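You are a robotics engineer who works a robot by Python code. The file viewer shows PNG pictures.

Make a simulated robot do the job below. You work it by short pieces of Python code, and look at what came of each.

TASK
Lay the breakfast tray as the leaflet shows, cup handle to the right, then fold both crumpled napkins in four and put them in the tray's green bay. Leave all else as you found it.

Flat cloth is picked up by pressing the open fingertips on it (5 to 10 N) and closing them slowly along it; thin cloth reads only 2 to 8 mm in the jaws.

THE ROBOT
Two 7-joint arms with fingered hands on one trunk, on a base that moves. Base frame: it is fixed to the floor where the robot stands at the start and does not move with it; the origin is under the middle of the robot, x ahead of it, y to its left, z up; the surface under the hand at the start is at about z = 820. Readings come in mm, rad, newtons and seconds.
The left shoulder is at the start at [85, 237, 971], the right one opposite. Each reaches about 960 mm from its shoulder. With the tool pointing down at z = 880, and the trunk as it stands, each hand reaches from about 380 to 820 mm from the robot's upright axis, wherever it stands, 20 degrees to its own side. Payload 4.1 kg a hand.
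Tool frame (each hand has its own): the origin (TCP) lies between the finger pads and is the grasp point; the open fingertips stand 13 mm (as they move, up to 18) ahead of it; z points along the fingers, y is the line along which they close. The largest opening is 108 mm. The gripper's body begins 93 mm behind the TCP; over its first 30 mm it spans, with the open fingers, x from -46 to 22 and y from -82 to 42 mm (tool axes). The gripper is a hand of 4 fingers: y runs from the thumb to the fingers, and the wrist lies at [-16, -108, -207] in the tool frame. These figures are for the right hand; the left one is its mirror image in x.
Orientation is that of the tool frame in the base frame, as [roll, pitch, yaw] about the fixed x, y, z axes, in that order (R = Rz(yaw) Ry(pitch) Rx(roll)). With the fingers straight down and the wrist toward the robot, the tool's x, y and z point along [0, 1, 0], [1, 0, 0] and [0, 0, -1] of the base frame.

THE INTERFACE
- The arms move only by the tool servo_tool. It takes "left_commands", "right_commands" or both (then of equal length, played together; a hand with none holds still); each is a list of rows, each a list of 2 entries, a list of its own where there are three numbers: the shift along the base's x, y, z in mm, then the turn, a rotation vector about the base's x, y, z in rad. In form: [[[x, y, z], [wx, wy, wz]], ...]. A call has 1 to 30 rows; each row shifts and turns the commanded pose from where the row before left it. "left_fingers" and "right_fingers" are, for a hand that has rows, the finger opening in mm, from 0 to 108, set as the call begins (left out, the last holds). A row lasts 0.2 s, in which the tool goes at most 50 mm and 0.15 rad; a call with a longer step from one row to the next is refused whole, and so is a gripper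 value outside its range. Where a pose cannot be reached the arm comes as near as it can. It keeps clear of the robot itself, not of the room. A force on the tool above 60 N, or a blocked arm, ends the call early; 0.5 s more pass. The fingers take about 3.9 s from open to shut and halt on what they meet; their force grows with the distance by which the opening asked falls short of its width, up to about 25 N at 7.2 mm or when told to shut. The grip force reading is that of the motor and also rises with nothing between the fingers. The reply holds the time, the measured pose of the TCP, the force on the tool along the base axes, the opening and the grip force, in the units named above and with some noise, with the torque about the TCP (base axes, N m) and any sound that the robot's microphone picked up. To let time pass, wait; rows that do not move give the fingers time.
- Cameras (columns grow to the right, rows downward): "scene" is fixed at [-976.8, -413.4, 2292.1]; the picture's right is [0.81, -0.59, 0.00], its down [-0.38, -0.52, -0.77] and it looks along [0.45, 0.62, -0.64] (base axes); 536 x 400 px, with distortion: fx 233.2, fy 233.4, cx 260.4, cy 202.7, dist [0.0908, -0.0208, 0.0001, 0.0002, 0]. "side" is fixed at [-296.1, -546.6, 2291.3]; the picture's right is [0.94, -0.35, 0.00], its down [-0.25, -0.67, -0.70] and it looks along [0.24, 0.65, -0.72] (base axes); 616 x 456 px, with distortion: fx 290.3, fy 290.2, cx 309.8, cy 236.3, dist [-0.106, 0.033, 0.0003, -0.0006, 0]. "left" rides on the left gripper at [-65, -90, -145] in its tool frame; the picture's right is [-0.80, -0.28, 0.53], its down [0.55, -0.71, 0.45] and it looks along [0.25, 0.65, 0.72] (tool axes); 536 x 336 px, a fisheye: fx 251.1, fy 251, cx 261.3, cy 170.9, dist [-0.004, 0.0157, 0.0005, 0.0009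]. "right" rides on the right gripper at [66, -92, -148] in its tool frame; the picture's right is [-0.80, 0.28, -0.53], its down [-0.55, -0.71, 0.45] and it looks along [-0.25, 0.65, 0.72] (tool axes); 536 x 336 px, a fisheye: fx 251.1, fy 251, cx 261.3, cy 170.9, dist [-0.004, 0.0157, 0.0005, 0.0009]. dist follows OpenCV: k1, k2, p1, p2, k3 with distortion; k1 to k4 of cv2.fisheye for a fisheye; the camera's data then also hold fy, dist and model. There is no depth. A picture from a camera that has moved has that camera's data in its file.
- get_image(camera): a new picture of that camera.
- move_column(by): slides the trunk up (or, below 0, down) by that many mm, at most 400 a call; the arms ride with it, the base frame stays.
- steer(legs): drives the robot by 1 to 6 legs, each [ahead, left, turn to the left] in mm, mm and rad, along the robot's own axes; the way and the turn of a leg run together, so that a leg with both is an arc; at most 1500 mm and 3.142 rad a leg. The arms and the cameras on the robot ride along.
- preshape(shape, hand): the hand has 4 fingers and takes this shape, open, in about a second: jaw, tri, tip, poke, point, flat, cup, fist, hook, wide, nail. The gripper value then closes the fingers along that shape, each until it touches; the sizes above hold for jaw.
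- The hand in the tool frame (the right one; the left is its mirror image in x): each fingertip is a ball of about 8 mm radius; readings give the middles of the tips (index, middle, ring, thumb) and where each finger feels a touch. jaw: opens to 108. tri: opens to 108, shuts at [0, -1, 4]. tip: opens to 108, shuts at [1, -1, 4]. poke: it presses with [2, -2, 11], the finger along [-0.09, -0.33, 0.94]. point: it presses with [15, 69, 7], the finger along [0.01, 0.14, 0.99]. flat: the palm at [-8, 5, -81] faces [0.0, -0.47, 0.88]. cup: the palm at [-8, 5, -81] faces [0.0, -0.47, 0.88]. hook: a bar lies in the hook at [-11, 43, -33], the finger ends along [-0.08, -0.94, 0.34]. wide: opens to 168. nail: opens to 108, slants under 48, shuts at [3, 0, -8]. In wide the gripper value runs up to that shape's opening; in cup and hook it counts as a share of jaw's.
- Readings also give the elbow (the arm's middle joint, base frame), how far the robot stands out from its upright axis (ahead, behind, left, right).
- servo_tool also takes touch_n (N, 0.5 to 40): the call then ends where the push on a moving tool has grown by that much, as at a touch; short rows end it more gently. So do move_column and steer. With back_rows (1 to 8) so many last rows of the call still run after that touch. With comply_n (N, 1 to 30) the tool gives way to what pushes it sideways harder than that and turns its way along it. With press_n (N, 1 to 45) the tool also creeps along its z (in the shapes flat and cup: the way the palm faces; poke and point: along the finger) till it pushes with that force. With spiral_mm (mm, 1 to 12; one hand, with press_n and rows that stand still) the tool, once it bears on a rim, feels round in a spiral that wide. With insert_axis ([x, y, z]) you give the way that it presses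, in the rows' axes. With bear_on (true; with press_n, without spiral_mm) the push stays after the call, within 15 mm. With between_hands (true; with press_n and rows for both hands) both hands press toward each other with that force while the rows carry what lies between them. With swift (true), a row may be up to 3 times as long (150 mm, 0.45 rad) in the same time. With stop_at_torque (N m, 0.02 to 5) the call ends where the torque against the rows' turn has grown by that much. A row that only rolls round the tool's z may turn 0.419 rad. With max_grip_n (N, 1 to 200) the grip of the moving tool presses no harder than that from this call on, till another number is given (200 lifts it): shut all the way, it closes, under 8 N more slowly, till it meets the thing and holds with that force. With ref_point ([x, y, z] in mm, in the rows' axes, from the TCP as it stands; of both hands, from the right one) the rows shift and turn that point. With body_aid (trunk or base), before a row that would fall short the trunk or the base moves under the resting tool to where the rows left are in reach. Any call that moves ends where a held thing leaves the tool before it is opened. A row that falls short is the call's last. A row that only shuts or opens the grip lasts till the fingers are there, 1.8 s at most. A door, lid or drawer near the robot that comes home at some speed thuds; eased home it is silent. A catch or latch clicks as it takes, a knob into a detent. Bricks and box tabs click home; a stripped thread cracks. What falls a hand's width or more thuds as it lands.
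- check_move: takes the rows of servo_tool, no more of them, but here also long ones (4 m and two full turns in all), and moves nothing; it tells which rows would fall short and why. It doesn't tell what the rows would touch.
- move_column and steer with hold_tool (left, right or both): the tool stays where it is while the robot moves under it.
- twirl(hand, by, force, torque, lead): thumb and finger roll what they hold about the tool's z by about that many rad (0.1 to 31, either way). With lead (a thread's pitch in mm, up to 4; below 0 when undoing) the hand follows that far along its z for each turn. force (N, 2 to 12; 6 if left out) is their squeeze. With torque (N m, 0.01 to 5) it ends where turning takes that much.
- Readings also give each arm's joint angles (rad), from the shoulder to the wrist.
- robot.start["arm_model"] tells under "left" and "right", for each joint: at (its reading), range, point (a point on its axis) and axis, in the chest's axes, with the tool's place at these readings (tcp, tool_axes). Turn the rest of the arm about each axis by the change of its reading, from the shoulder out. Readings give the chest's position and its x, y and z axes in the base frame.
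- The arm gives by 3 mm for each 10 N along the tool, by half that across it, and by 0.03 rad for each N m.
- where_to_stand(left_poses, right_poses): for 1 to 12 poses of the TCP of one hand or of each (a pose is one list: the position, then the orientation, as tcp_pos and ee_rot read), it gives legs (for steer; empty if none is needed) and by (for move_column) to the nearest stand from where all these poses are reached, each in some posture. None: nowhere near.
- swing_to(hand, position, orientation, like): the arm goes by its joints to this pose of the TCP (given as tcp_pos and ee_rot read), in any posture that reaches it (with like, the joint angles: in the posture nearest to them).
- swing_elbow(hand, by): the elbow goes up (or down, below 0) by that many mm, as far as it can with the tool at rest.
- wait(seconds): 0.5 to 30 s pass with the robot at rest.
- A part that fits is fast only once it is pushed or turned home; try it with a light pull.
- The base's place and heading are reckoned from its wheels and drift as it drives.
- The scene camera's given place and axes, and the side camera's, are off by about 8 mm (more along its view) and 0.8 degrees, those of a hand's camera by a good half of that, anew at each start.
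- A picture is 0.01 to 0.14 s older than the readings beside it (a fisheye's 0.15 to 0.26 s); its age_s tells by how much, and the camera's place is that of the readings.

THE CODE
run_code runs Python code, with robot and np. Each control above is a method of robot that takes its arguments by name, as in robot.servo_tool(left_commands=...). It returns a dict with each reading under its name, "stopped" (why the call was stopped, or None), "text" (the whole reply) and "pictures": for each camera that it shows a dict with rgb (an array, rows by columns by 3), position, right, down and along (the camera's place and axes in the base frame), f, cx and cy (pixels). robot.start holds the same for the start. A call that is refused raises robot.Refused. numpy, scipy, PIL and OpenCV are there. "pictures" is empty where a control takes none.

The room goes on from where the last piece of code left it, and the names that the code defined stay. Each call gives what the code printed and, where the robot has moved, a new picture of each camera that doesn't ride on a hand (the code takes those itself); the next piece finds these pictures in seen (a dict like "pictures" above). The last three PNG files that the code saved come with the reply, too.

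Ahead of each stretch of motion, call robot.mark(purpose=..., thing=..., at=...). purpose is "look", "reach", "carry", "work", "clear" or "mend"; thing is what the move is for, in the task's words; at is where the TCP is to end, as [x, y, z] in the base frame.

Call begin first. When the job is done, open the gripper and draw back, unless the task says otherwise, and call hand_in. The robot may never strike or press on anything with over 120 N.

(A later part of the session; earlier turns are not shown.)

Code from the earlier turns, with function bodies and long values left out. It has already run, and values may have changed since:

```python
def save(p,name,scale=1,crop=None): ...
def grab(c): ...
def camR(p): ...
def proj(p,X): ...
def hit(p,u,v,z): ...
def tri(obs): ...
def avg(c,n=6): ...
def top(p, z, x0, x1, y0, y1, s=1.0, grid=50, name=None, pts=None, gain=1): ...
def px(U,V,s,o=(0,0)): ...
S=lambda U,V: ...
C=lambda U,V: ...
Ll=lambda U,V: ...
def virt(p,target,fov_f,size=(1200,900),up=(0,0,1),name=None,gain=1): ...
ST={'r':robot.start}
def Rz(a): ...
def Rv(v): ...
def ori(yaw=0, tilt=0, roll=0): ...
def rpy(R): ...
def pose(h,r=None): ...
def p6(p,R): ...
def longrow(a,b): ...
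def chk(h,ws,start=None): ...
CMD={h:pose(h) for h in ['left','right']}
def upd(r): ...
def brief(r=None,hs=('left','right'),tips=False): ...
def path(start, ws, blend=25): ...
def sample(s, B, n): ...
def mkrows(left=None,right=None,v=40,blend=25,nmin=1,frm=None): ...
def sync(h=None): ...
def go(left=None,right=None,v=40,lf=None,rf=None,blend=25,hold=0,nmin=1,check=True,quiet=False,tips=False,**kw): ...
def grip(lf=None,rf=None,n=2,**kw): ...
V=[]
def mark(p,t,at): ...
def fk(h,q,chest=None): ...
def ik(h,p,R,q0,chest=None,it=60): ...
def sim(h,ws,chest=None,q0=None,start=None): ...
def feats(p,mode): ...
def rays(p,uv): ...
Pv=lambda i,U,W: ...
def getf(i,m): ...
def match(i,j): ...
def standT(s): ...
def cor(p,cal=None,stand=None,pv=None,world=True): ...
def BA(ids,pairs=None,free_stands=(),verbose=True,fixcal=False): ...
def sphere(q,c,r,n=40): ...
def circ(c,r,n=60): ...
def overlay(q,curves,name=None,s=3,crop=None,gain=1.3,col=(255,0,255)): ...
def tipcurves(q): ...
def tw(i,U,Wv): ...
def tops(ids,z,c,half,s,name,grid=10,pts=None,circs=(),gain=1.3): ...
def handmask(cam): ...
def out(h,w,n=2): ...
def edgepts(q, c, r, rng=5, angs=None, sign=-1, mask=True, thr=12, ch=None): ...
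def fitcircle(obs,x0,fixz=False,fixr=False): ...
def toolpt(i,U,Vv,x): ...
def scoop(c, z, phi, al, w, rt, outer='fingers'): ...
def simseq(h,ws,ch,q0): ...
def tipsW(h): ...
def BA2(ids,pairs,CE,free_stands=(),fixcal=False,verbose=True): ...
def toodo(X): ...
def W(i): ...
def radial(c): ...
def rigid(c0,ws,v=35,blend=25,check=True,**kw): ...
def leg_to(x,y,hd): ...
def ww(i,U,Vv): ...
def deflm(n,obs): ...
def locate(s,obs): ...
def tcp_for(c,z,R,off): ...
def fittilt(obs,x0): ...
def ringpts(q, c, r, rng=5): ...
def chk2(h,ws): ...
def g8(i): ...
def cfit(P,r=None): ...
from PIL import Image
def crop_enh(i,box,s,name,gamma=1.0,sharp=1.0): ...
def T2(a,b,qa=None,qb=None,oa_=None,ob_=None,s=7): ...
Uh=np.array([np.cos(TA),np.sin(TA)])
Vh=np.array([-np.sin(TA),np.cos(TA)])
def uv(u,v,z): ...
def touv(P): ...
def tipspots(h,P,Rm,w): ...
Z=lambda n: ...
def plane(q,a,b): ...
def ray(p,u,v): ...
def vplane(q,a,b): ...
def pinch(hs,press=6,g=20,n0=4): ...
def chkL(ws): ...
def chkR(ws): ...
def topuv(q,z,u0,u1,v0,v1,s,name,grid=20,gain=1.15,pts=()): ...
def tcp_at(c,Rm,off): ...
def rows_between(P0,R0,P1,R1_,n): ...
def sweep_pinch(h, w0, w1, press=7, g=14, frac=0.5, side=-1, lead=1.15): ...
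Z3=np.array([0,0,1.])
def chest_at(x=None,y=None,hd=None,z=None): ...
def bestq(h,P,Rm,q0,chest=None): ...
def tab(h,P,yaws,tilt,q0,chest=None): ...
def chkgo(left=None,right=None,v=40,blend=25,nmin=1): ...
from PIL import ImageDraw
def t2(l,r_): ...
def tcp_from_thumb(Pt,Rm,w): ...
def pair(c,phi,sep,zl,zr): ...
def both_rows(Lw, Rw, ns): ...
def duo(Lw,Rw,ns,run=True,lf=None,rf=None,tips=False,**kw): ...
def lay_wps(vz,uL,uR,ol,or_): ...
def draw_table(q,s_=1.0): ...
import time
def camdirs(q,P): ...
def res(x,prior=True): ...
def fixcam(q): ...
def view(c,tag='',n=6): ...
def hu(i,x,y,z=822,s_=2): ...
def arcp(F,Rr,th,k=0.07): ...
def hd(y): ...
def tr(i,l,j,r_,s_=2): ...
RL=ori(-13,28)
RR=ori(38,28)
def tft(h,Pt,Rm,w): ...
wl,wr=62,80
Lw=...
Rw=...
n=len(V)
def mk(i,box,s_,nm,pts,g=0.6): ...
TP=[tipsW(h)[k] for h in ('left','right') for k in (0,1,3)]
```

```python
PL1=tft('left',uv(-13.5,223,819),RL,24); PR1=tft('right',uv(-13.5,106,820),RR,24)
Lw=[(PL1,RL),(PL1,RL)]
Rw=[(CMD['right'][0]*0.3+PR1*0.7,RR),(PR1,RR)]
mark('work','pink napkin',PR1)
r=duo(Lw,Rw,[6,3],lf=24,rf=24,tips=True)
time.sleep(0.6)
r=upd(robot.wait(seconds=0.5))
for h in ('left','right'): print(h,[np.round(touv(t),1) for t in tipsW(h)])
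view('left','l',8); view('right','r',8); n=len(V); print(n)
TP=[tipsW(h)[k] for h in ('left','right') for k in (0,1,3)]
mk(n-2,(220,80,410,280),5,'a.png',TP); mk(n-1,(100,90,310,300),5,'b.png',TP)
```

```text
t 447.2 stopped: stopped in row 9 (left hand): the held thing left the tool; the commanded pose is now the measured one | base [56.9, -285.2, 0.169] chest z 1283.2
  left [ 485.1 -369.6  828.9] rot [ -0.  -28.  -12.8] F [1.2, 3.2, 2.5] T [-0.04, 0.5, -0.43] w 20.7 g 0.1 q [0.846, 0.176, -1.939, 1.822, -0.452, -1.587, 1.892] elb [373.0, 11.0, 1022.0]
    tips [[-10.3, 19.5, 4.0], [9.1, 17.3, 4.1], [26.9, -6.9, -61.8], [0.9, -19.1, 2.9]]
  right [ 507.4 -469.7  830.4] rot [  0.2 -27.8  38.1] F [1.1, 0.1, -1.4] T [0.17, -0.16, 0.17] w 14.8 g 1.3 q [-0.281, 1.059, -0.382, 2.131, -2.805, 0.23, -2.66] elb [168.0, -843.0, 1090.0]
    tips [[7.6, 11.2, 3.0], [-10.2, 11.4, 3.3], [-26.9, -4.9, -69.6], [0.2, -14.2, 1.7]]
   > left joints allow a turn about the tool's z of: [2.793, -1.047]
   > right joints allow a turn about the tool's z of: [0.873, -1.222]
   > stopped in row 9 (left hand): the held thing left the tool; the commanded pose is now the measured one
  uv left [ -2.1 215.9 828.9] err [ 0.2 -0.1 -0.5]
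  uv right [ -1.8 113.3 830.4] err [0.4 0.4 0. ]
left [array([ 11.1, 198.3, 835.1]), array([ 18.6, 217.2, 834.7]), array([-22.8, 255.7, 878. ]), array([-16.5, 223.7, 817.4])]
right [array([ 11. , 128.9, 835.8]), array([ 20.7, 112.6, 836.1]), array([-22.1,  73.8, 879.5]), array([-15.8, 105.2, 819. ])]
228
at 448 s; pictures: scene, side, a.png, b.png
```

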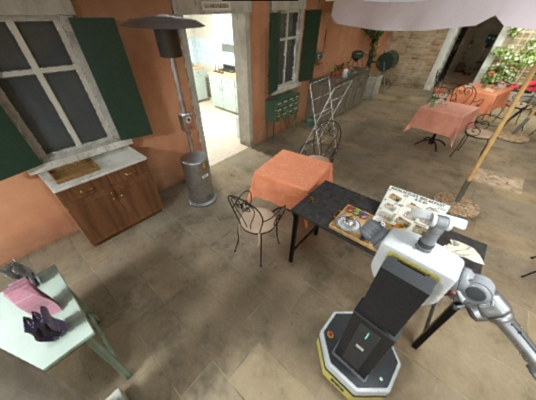

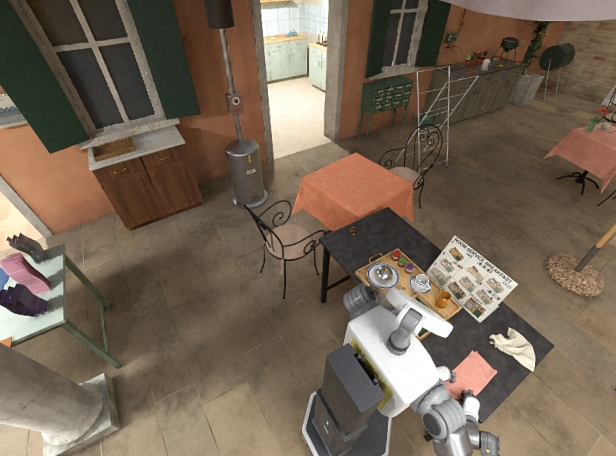

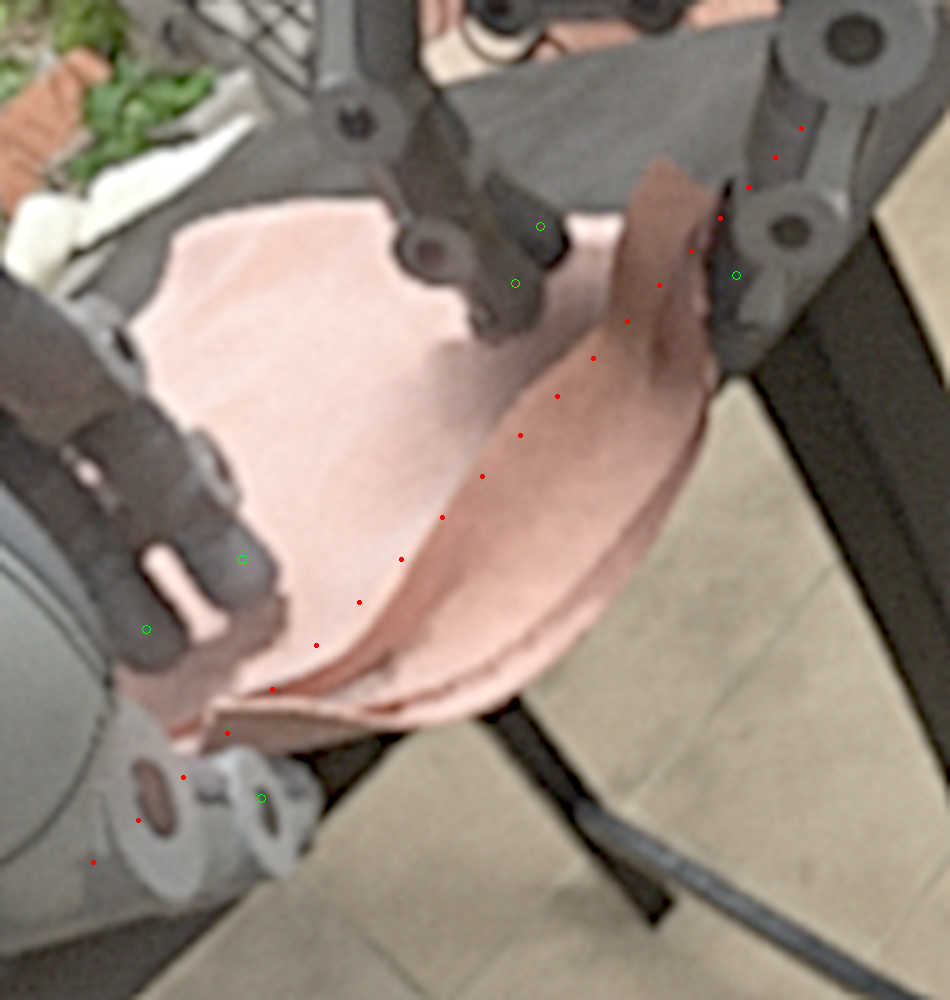

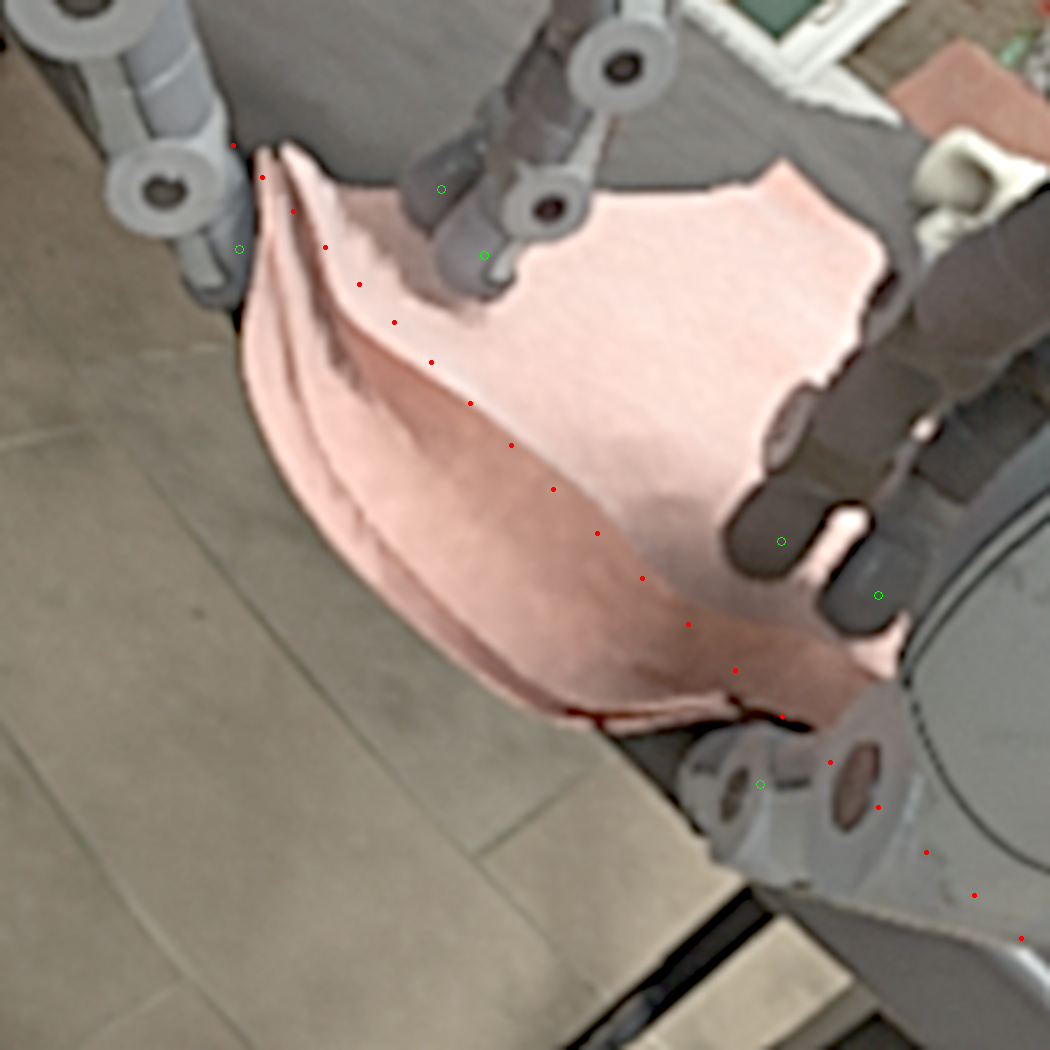

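```python
sync()
Lw=[(CMD['left'][0]+4.5*Z3,RL),(CMD['left'][0]+4.5*Z3,RL)]
Rw=[(CMD['right'][0]+3*Z3+1*hd(38),RR),(CMD['right'][0]+3*Z3+1*hd(38),RR)]
r=duo(Lw,Rw,[3,4],lf=0,rf=0,tips=True,max_grip_n=16)
time.sleep(0.6)
for h in ('left','right'): print(h,[np.round(touv(t),1) for t in tipsW(h)])
view('left','l',8); view('right','r',8); n=len(V); print(n)
TP=[tipsW(h)[k] for h in ('left','right') for k in (0,1,3)]
mk(n-2,(220,80,410,280),5,'a.png',TP); mk(n-1,(100,90,310,300),5,'b.png',TP)
```

```text
t 450.2 stopped: None | base [56.9, -285.2, 0.169] chest z 1283.2
  left [ 485.1 -370.   833.7] rot [ -0.  -28.1 -12.8] F [-0.2, 2.0, 2.9] T [-0.24, 0.17, -0.39] w 0.0 g 16.0 q [0.848, 0.178, -1.934, 1.834, -0.45, -1.592, 1.883] elb [374.0, 12.0, 1022.1]
    tips [[-10.2, 4.7, 5.1], [11.2, 1.1, 4.8], [26.7, -8.5, -62.3], [-0.6, -9.1, 4.2]]
  right [ 508.2 -469.   833.9] rot [  0.2 -27.8  38.1] F [0.7, 1.5, -0.2] T [0.2, -0.21, 0.15] w 0.0 g 15.8 q [-0.279, 1.063, -0.379, 2.138, -2.801, 0.237, -2.658] elb [170.0, -843.0, 1091.0]
    tips [[11.2, 3.4, 5.0], [-12.0, 4.7, 5.2], [-26.8, -6.7, -63.2], [1.0, -10.9, 3.2]]
   > left_mean force: [0.12, 2.26, 2.32]
   > right_mean force: [0.71, 0.98, -0.7]
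   > left joints allow a turn about the tool's z of: [2.793, -1.047]
   > right joints allow a turn about the tool's z of: [0.873, -1.222]
  uv left [ -2.2 215.5 833.7] err [ 0.1 -0.4  0.2]
  uv right [ -0.9 113.8 833.9] err [ 0.  -0.   0.4]
left [array([-6.000e-01,  2.035e+02,  8.314e+02]), array([  5.5, 224.2, 830. ]), array([-24.1, 255.4, 884.6]), array([ -7.9, 217.5, 825.7])]
right [array([ -0.9, 126.3, 831.1]), array([ 10.3, 105.9, 831.5]), array([-21.1,  74.2, 886.6]), array([ -8.7, 111.2, 826. ])]
230
at 451 s; pictures: scene, side, a.png, b.png
```

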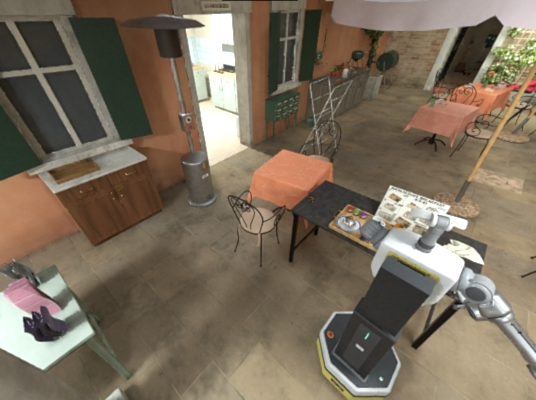

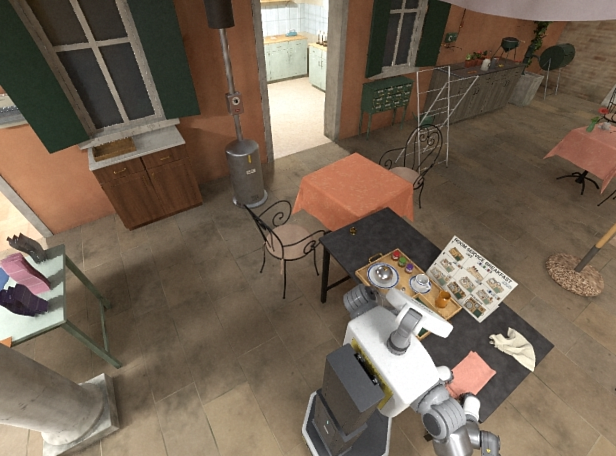

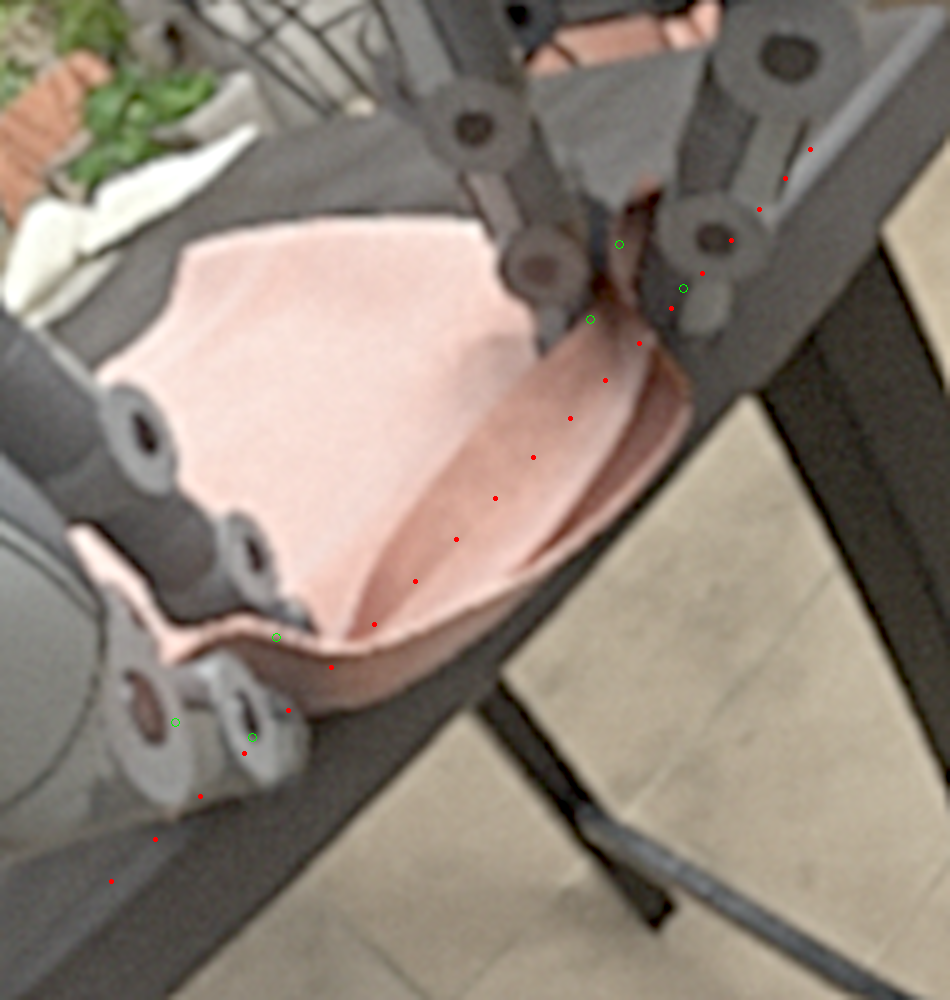

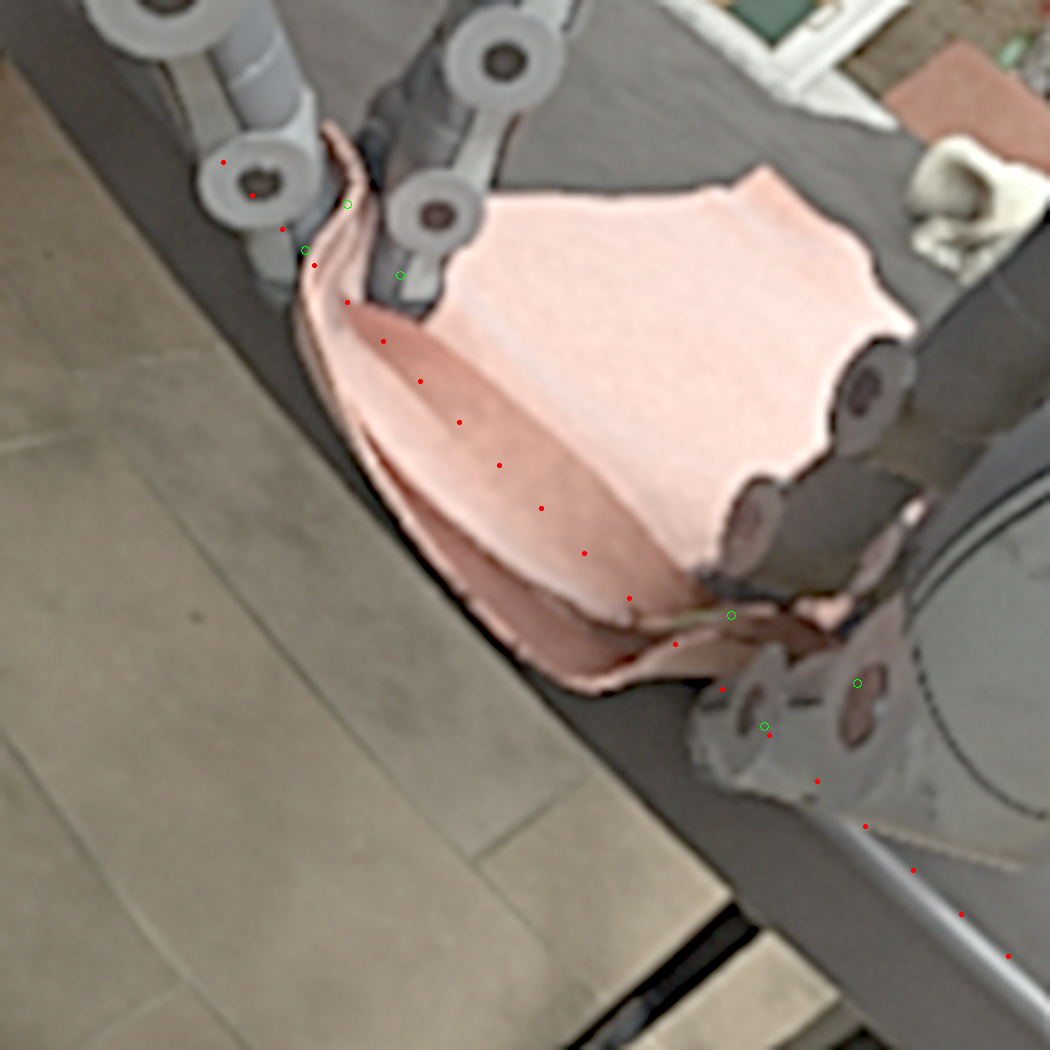

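```python
qR=np.array(ST['r']['right_joint angles']); qL=np.array(ST['r']['left_joint angles'])
def trace(h,ws,q0,chest=None):
    o=[];q=q0
    for P_,R_ in ws:
        q,e,m,j,pts=bestq(h,P_,R_,q,chest); o.append('X%d'%j if e>2 else '%.2f(j%d)'%(m,j))
    return ' '.join(o)
b0=np.array(ST['r']['robot x, y, heading'])
uz=[(150,1165,0),(85,1165,0),(65,1100,0),(140,1035,0),(215,975,0),(150,935,8),(75,850,15)]
for du,dv,dz in ((0,0,0),(-70,0,0),(-110,0,0),(-110,60,0),(-90,100,0),(-110,0,-80)):
    xy=b0[:2]+du*Uh+dv*Vh; ch=chest_at(xy[0],xy[1],b0[2],1283+dz)
    print(du,dv,dz)
    print('  L',trace('left',[(uv(u_,594,z_),ori(-15,t_)) for u_,z_,t_ in uz],qL,ch))
    print('  R',trace('right',[(uv(u_,491,z_),ori(42,t_)) for u_,z_,t_ in uz],np.array([1.08,0.864,-0.604,1.676,-2.002,1.429,-2.786]),ch))
```

```text
0 0 0
  L 0.11(j4) X6 X4 0.11(j4) 0.42(j4) 0.25(j4) 0.23(j4)
  R 0.60(j6) 0.52(j6) 0.54(j6) 0.64(j5) 0.62(j5) 0.38(j5) 0.03(j5)
-70 0 0
  L 0.34(j4) 0.12(j4) 0.06(j4) 0.34(j4) 0.63(j6) 0.44(j4) 0.43(j4)
  R 0.61(j7) 0.61(j6) 0.63(j6) 0.69(j5) 0.48(j7) 0.45(j5) 0.02(j5)
-110 0 0
  L 0.47(j4) 0.25(j4) 0.18(j4) 0.46(j4) 0.75(j6) 0.55(j4) 0.49(j4)
  R 0.48(j7) 0.63(j6) 0.66(j6) 0.56(j7) 0.42(j7) 0.62(j5) 0.04(j5)
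-110 60 0
  L 0.47(j4) 0.24(j4) 0.18(j4) 0.46(j4) 0.79(j6) 0.55(j4) 0.51(j4)
  R 0.45(j7) 0.64(j7) 0.69(j6) 0.53(j7) 0.42(j7) 0.56(j5) 0.01(j5)
-90 100 0
  L 0.41(j4) 0.19(j4) 0.13(j4) 0.42(j4) 0.69(j6) 0.51(j4) 0.47(j4)
  R 0.45(j7) 0.59(j6) 0.63(j6) 0.52(j7) 0.45(j7) 0.49(j5) 0.02(j5)
-110 0 -80
  L 0.47(j6) 0.30(j4) 0.19(j4) 0.44(j4) 0.62(j6) 0.46(j4) 0.35(j4)
  R 0.45(j7) 0.64(j7) 0.69(j6) 0.58(j7) 0.40(j7) 0.77(j5) 0.19(j5)
at 451 s; pictures: none, as the robot has not moved
```

```python
def duo_uvz(pts,sep,rot=0):
    # pts: (u, vcentre, z, tilt, yawL, yawR)
    Lw=[];Rw=[]
    for u_,v_,z_,t_,yl,yr in pts:
        du=np.tan(np.radians(rot))*sep/2
        Lw.append((uv(u_-du,v_+sep/2,z_),ori(yl,t_))); Rw.append((uv(u_+du,v_-sep/2,z_+2),ori(yr,t_)))
    return Lw,Rw
Lw,Rw=duo_uvz([(22,165,895,22,-16,38),(85,170,1005,10,-20,38),(165,195,1110,2,-23,37),(215,250,1165,0,-23,36)],104)
duo(Lw,Rw,[4,4,4,4],run=False)
mark('carry','pink napkin',Rw[-1][0])
r=duo(Lw,Rw,[4,4,4,4],tips=True)
time.sleep(1.0)
view('left','l',5); view('right','r',5); view('side','s',5)
n=len(V); print(n)
save(V[n-3],'a.png',2); save(V[n-2],'b.png',2); crop_enh(n-1,(420,280,580,440),6,'c.png',0.8,1.0)
```

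```text
n 16 {'left': (np.float64(39.6), np.float64(0.06)), 'right': (np.float64(39.6), np.float64(0.057))} sep [102, 102, 102, 103, 103, 104, 104, 104, 104, 104, 104, 104, 104, 104, 104, 104, 104]
every row is in reach
t 454.3 stopped: None | base [56.9, -285.2, 0.169] chest z 1281.6
  left [ 679.1 -239.2 1165.6] rot [ -0.3  -0.1 -22.9] F [-0.4, -0.8, 0.7] T [-0.27, -0.25, -0.06] w 0.0 g 16.5 q [1.457, 0.656, -1.136, 1.988, 1.052, -1.346, 1.082] elb [453.0, 130.0, 1305.0]
    tips [[-11.0, 5.8, 5.0], [13.2, 1.4, 5.0], [26.4, -3.5, -71.5], [-1.3, -8.0, 3.8]]
  right [ 701.8 -339.6 1167.6] rot [-0.1  0.2 36.1] F [-2.0, 3.4, -0.3] T [0.08, -0.22, -0.06] w 0.0 g 15.6 q [1.11, 0.993, -0.614, 1.792, -1.915, 1.438, -2.7] elb [512.0, -705.0, 1254.0]
    tips [[10.4, 5.7, 4.9], [-12.0, 4.7, 5.2], [-26.9, -3.7, -70.3], [1.4, -9.7, 4.1]]
   > left joints allow a turn about the tool's z of: [2.618, -1.047]
   > right joints allow a turn about the tool's z of: [1.396, -0.175]
  uv left [ 215.4  301.6 1165.6] err [ 0.5 -0.3  0.6]
  uv right [ 216.   198.7 1167.6] err [0.8 0.9 0.6]
233
at 455 s; pictures: scene, side, a.png, b.png, c.png
```

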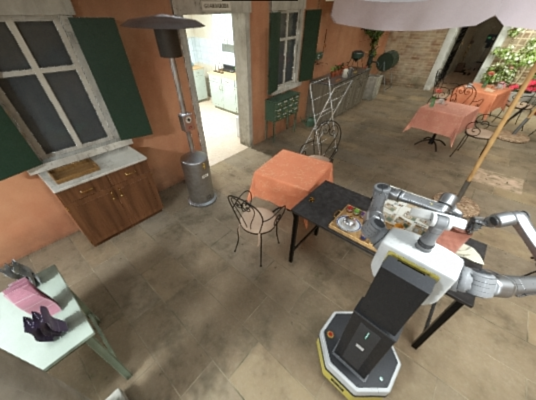

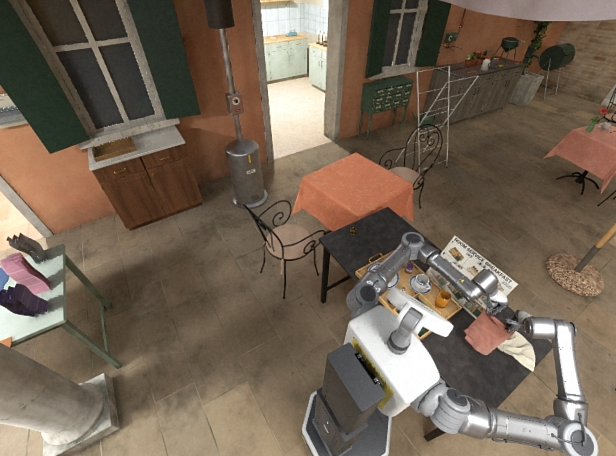

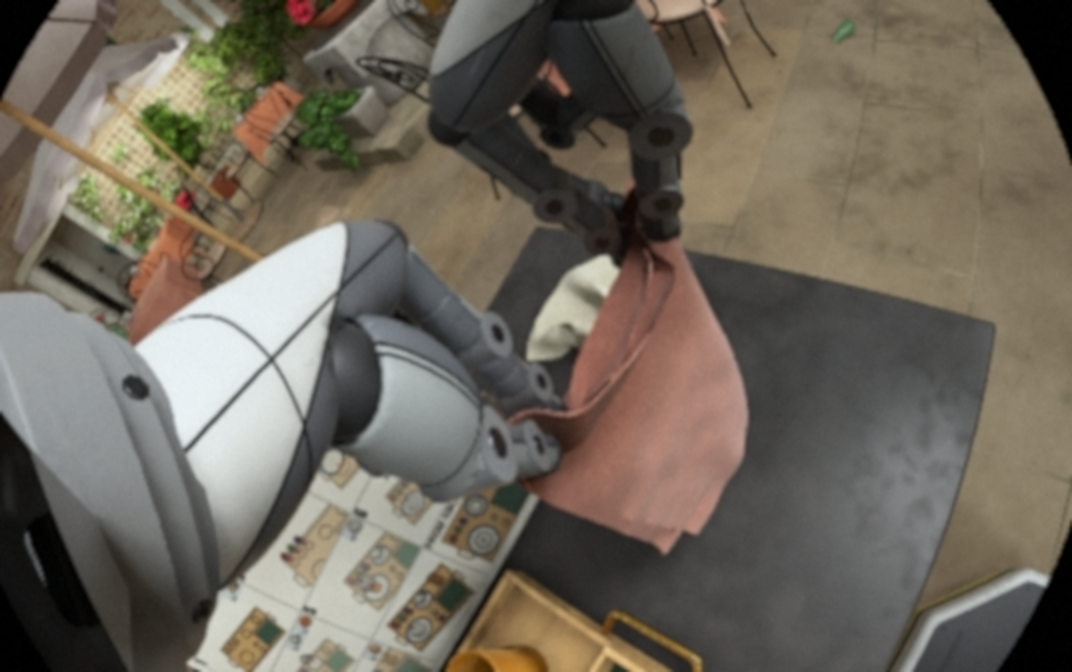

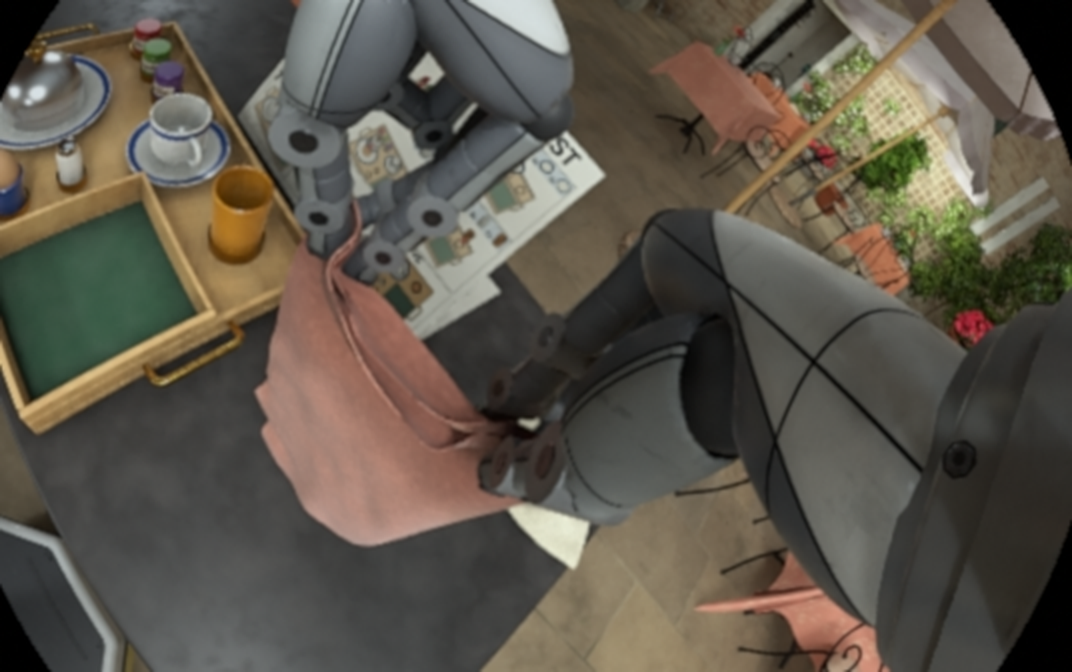

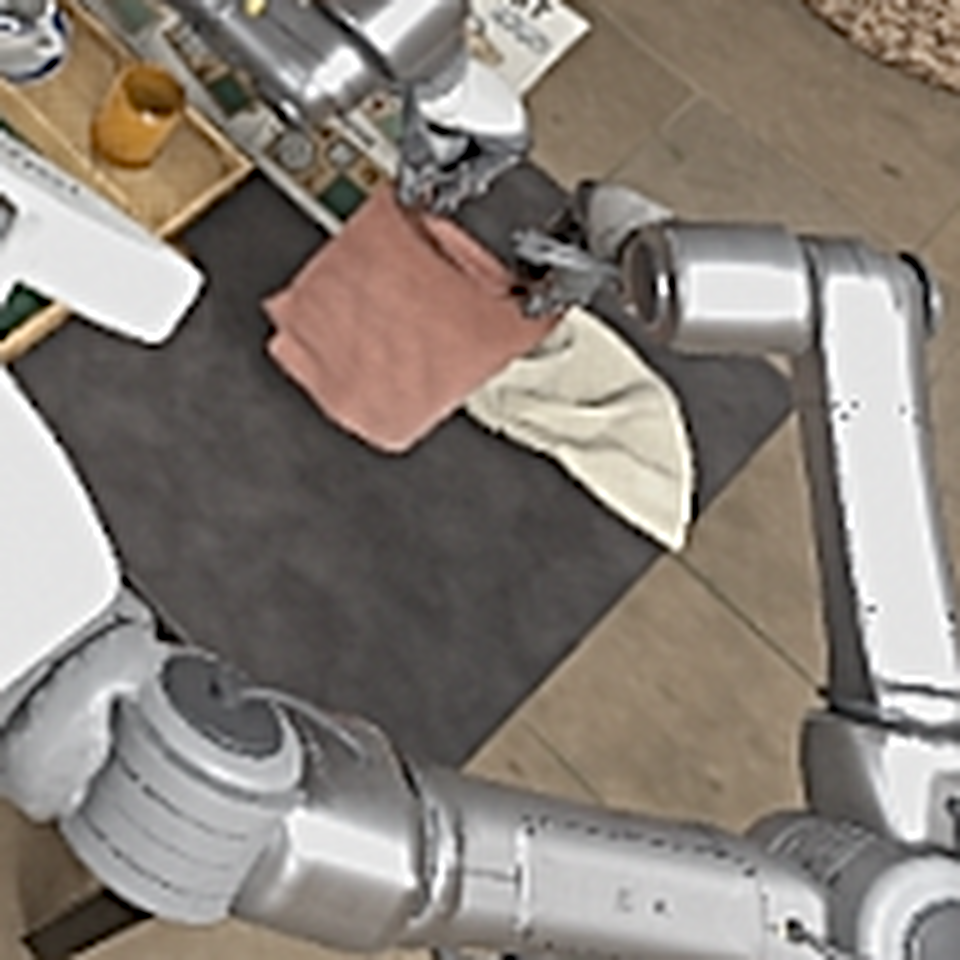

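```python
print(tr(230,(666,556),231,(256,392)),tr(230,(698,535),231,(262,432)),tr(230,(746,452),231,(305,510)),tr(230,(742,385),231,(368,546)))
print(ST['r']['stands out'])
```

```text
(array([216. , 333.1, 924.6]), np.float64(0.1)) (array([206. , 307. , 904.9]), np.float64(0.4)) (array([190.5, 234.1, 939. ]), np.float64(0.0)) (array([212.8, 185.1, 942.6]), np.float64(1.1))
[680.0, 290.0, 400.0, 570.0]
at 455 s; pictures: none, as the robot has not moved
```

```python
mark('carry','pink napkin',uv(115,203,1167))
r=upd(robot.steer(legs=[[-100,0,0]])); ST['stand']=4; sync(); brief(r)
view('right','r',6); view('left','l',4); n=len(V); print(n)
topuv(V[n-2],867,0,420,380,800,2.2,'a.png',grid=20)
ims=[draw_table(V[i],1.5) for i in (n-2,n-1)]
M=Image.new('RGB',(1608,504)); M.paste(ims[0],(0,0)); M.paste(ims[1],(804,0)); M.save('b.png')
```

```text
t 457.1 stopped: None | base [-38.6, -303.2, 0.174] chest z 1281.6
  left [ 581.2 -256.5 1165. ] rot [ -0.2  -0.1 -22.9] F [-0.1, -1.3, 3.3] T [-0.11, 0.13, 0.01] w 0.0 g 15.2 q [1.459, 0.654, -1.138, 1.986, 1.051, -1.347, 1.082] elb [355.0, 113.0, 1305.0]
  right [ 603.8 -357.1 1166.8] rot [-0.1  0.1 36.1] F [-1.6, 4.8, -0.6] T [-0.4, -0.06, -0.1] w 0.0 g 16.4 q [1.108, 0.993, -0.614, 1.792, -1.915, 1.435, -2.7] elb [413.0, -723.0, 1253.0]
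235
at 458 s; pictures: scene, side, a.png, b.png
```

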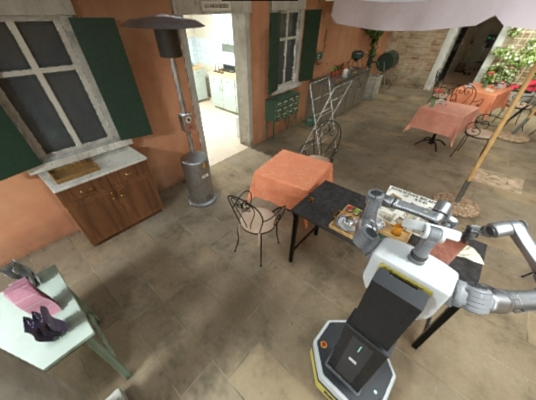

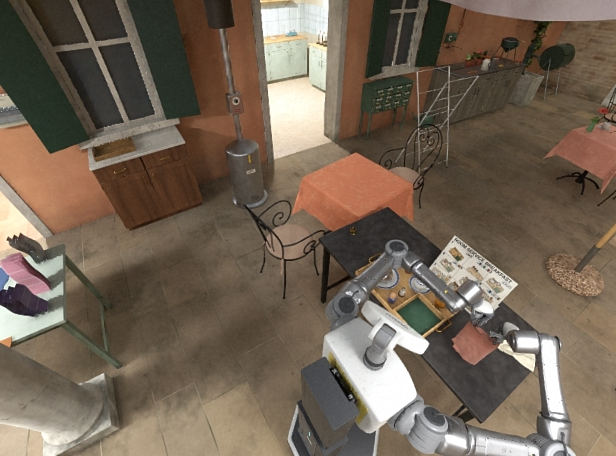

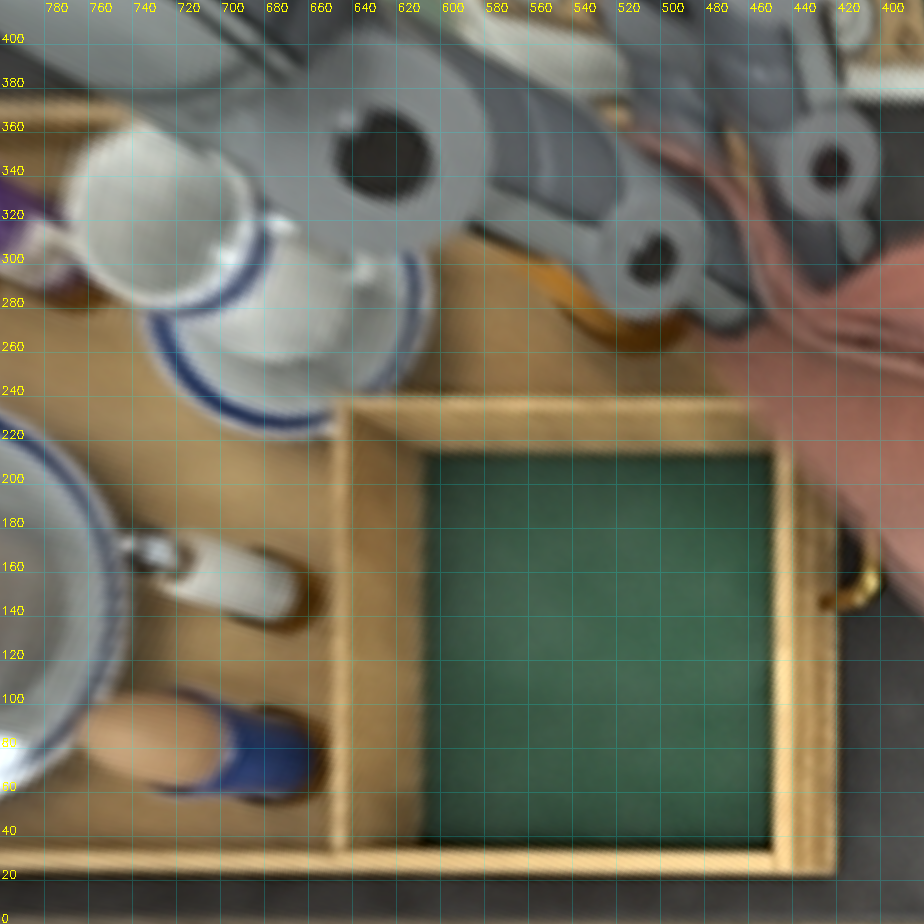

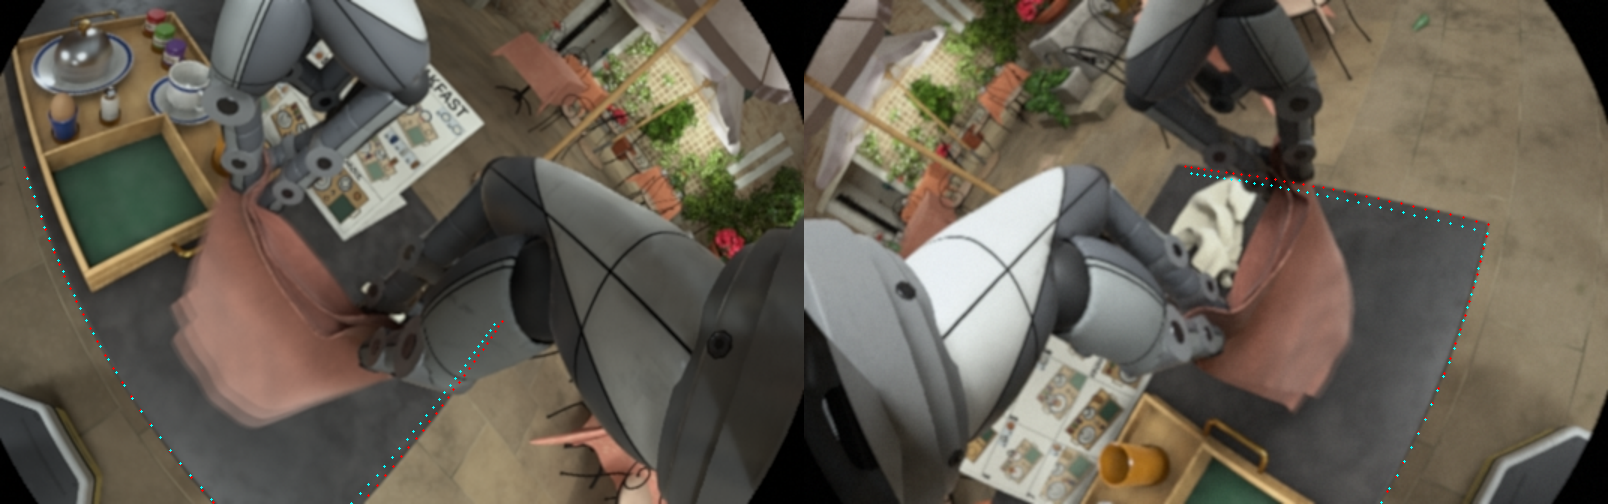

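```python
Lw,Rw=duo_uvz([(108,350,1167,0,-23,36),(92,490,1165,0,-23,36),(80,536,1152,0,-23,36),(62,537,1110,0,-23,36)],104)
duo(Lw,Rw,[4,4,4,4],run=False)
mark('carry','pink napkin',Rw[-1][0])
r=duo(Lw,Rw,[4,4,4,4],tips=True)
time.sleep(1.5)
view('left','l',4); view('right','r',4); view('side','s',4)
n=len(V); print(n)
save(V[n-3],'a.png',2); save(V[n-2],'b.png',2); crop_enh(n-1,(350,240,510,400),6,'c.png',0.8,1.0)
```

```text
n 16 {'left': (np.float64(44.6), np.float64(0.001)), 'right': (np.float64(44.6), np.float64(0.001))} sep [103, 103, 103, 103, 103, 104, 104, 104, 104, 104, 104, 104, 104, 104, 104, 104, 104]
every row is in reach
t 462.0 stopped: None | base [-38.4, -303.2, 0.176] chest z 1281.0
  left [ 466.6   11.  1110.4] rot [ -0.2  -0.1 -22.9] F [-0.4, -1.0, 2.9] T [-0.23, 0.08, 0.09] w 0.0 g 15.5 q [1.023, 1.393, -0.97, 2.395, 1.14, -1.038, 0.784] elb [126.0, 309.0, 1303.0]
    tips [[-11.0, 5.8, 5.0], [13.2, 1.4, 5.0], [26.4, -3.5, -71.5], [-1.3, -8.0, 3.8]]
  right [ 488.4  -89.9 1112.5] rot [-0.2 -0.  36.1] F [-1.5, 5.2, -0.9] T [-0.23, -0.17, -0.15] w 0.0 g 15.9 q [1.349, 0.398, -0.899, 1.74, -2.26, 1.587, -2.189] elb [469.0, -486.0, 1239.0]
    tips [[10.4, 5.7, 4.9], [-12.0, 4.7, 5.2], [-26.9, -3.7, -70.3], [1.4, -9.7, 4.1]]
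   > left joints allow a turn about the tool's z of: [3.316, -1.047]
   > right joints allow a turn about the tool's z of: [1.396, -0.698]
  uv left [  61.6  591.6 1110.4] err [-1.   2.4  0.4]
  uv right [  61.2  488.4 1112.5] err [-1.5  3.1  0.5]
238
at 462 s; pictures: scene, side, a.png, b.png, c.png
```

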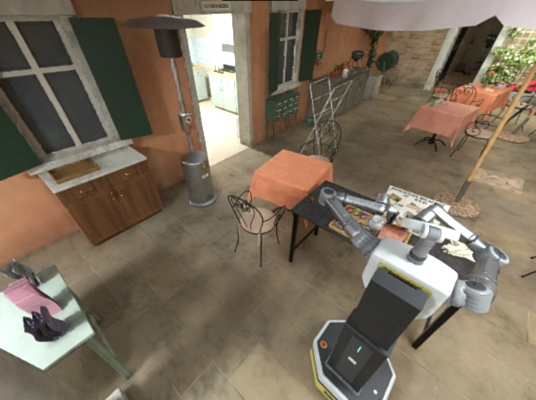

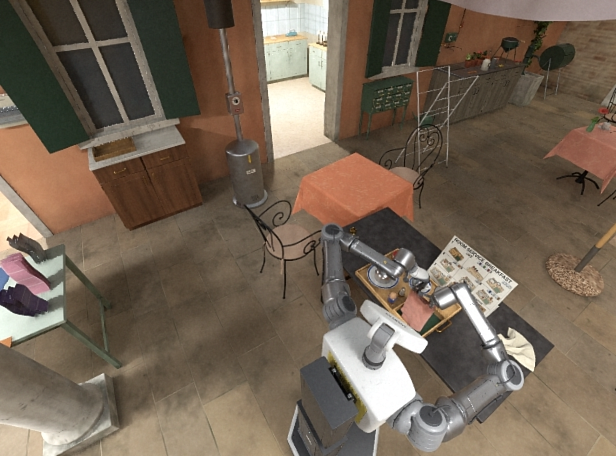

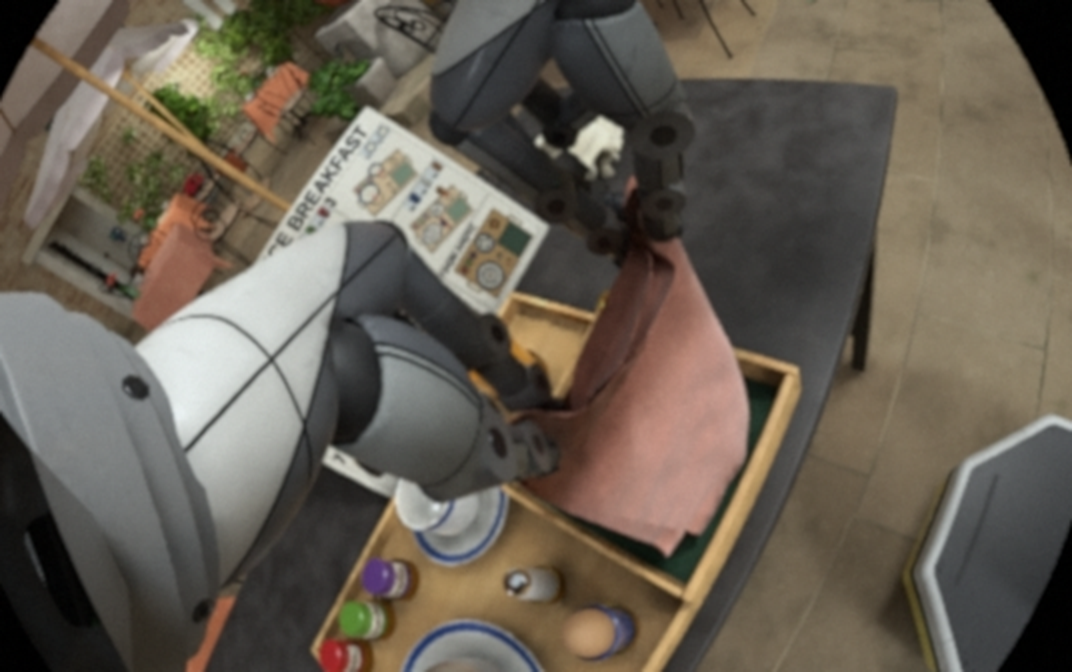

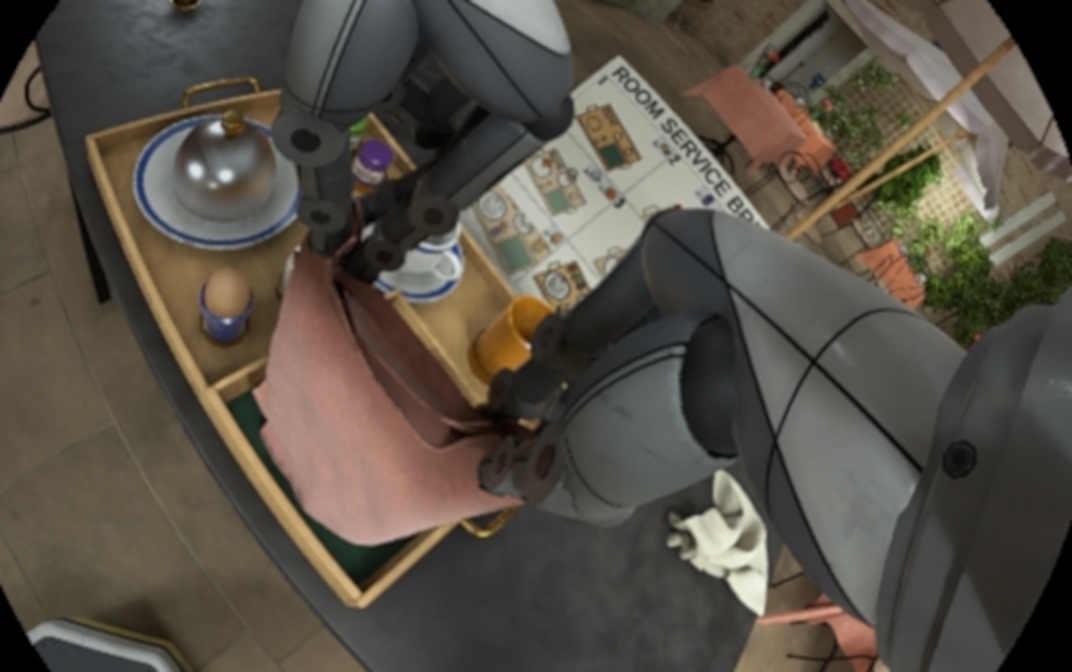

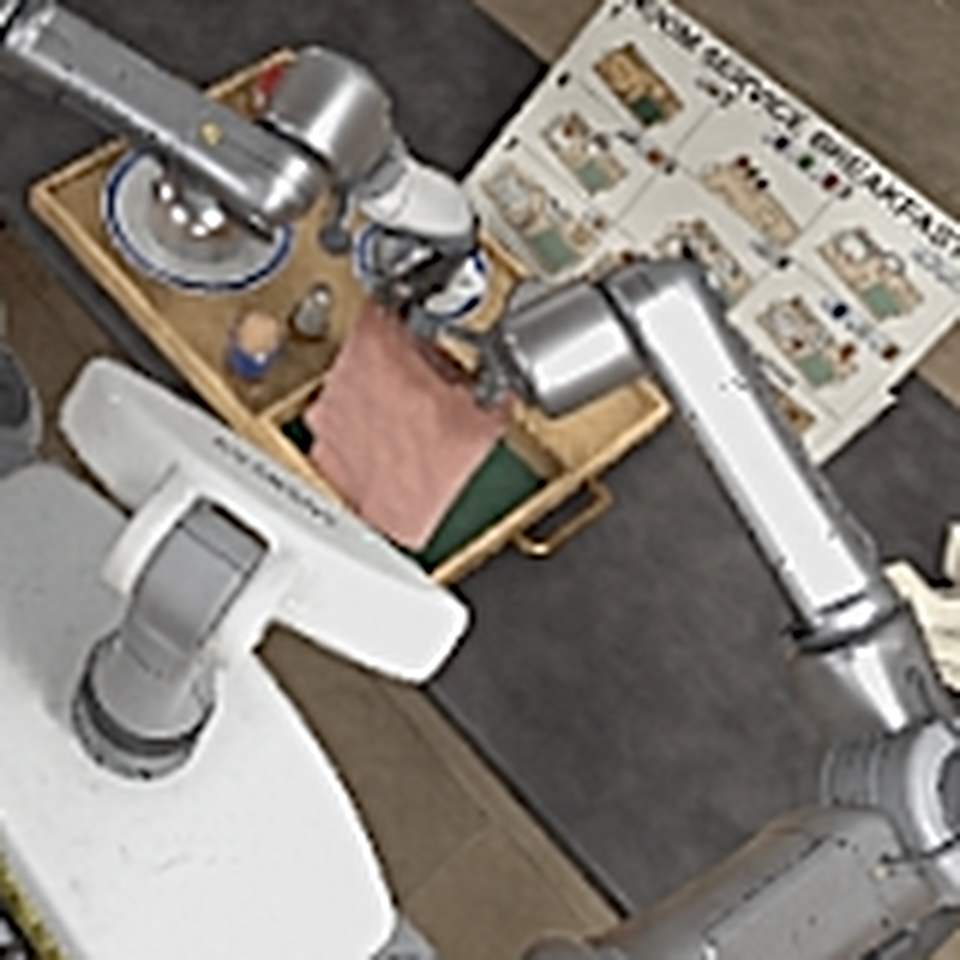

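```python
sync()
Lw,Rw=duo_uvz([(73,538,1088,0,-23,36),(108,538,1052,0,-23,36),(157,538,1002,2,-23,36),(204,538,953,4,-23,36)],103.5)
mark('work','pink napkin',Rw[-1][0])
r=duo(Lw,Rw,[3,3,4,4],tips=True)
time.sleep(1.0)
view('left','l',4); view('right','r',4); view('side','s',4)
n=len(V); print(n)
save(V[n-3],'a.png',2); save(V[n-2],'b.png',2); crop_enh(n-1,(370,260,490,380),8,'c.png',0.8,1.0)
```

```text
t 465.8 stopped: None | base [-38.4, -303.2, 0.176] chest z 1281.9
  left [605.8  39.  952.9] rot [  0.1  -3.8 -23.2] F [-0.5, -0.6, 2.2] T [-0.1, -0.03, 0.17] w 0.0 g 15.7 q [0.897, 1.052, -1.11, 1.84, 0.923, -0.766, 0.541] elb [197.0, 263.0, 1194.0]
    tips [[-11.0, 5.8, 5.0], [13.2, 1.4, 5.0], [26.4, -3.5, -71.5], [-1.1, -7.5, 4.2]]
  right [627.9 -61.8 955.4] rot [ 0.2 -3.9 36. ] F [-1.2, 1.5, -2.3] T [0.26, -0.34, 0.12] w 0.0 g 15.9 q [1.178, 0.3, -0.988, 1.239, -2.433, 1.086, -2.47] elb [447.0, -472.0, 1163.0]
    tips [[10.4, 5.7, 4.9], [-12.0, 4.7, 5.2], [-26.9, -3.7, -70.3], [1.4, -9.7, 4.1]]
   > left joints allow a turn about the tool's z of: [3.142, -0.873]
   > right joints allow a turn about the tool's z of: [1.571, -0.349]
  uv left [203.5 589.  952.9] err [-0.3 -0.8 -0.1]
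  uv right [203.5 485.8 955.4] err [-0.4 -0.5  0.4]
241
at 466 s; pictures: scene, side, a.png, b.png, c.png
```

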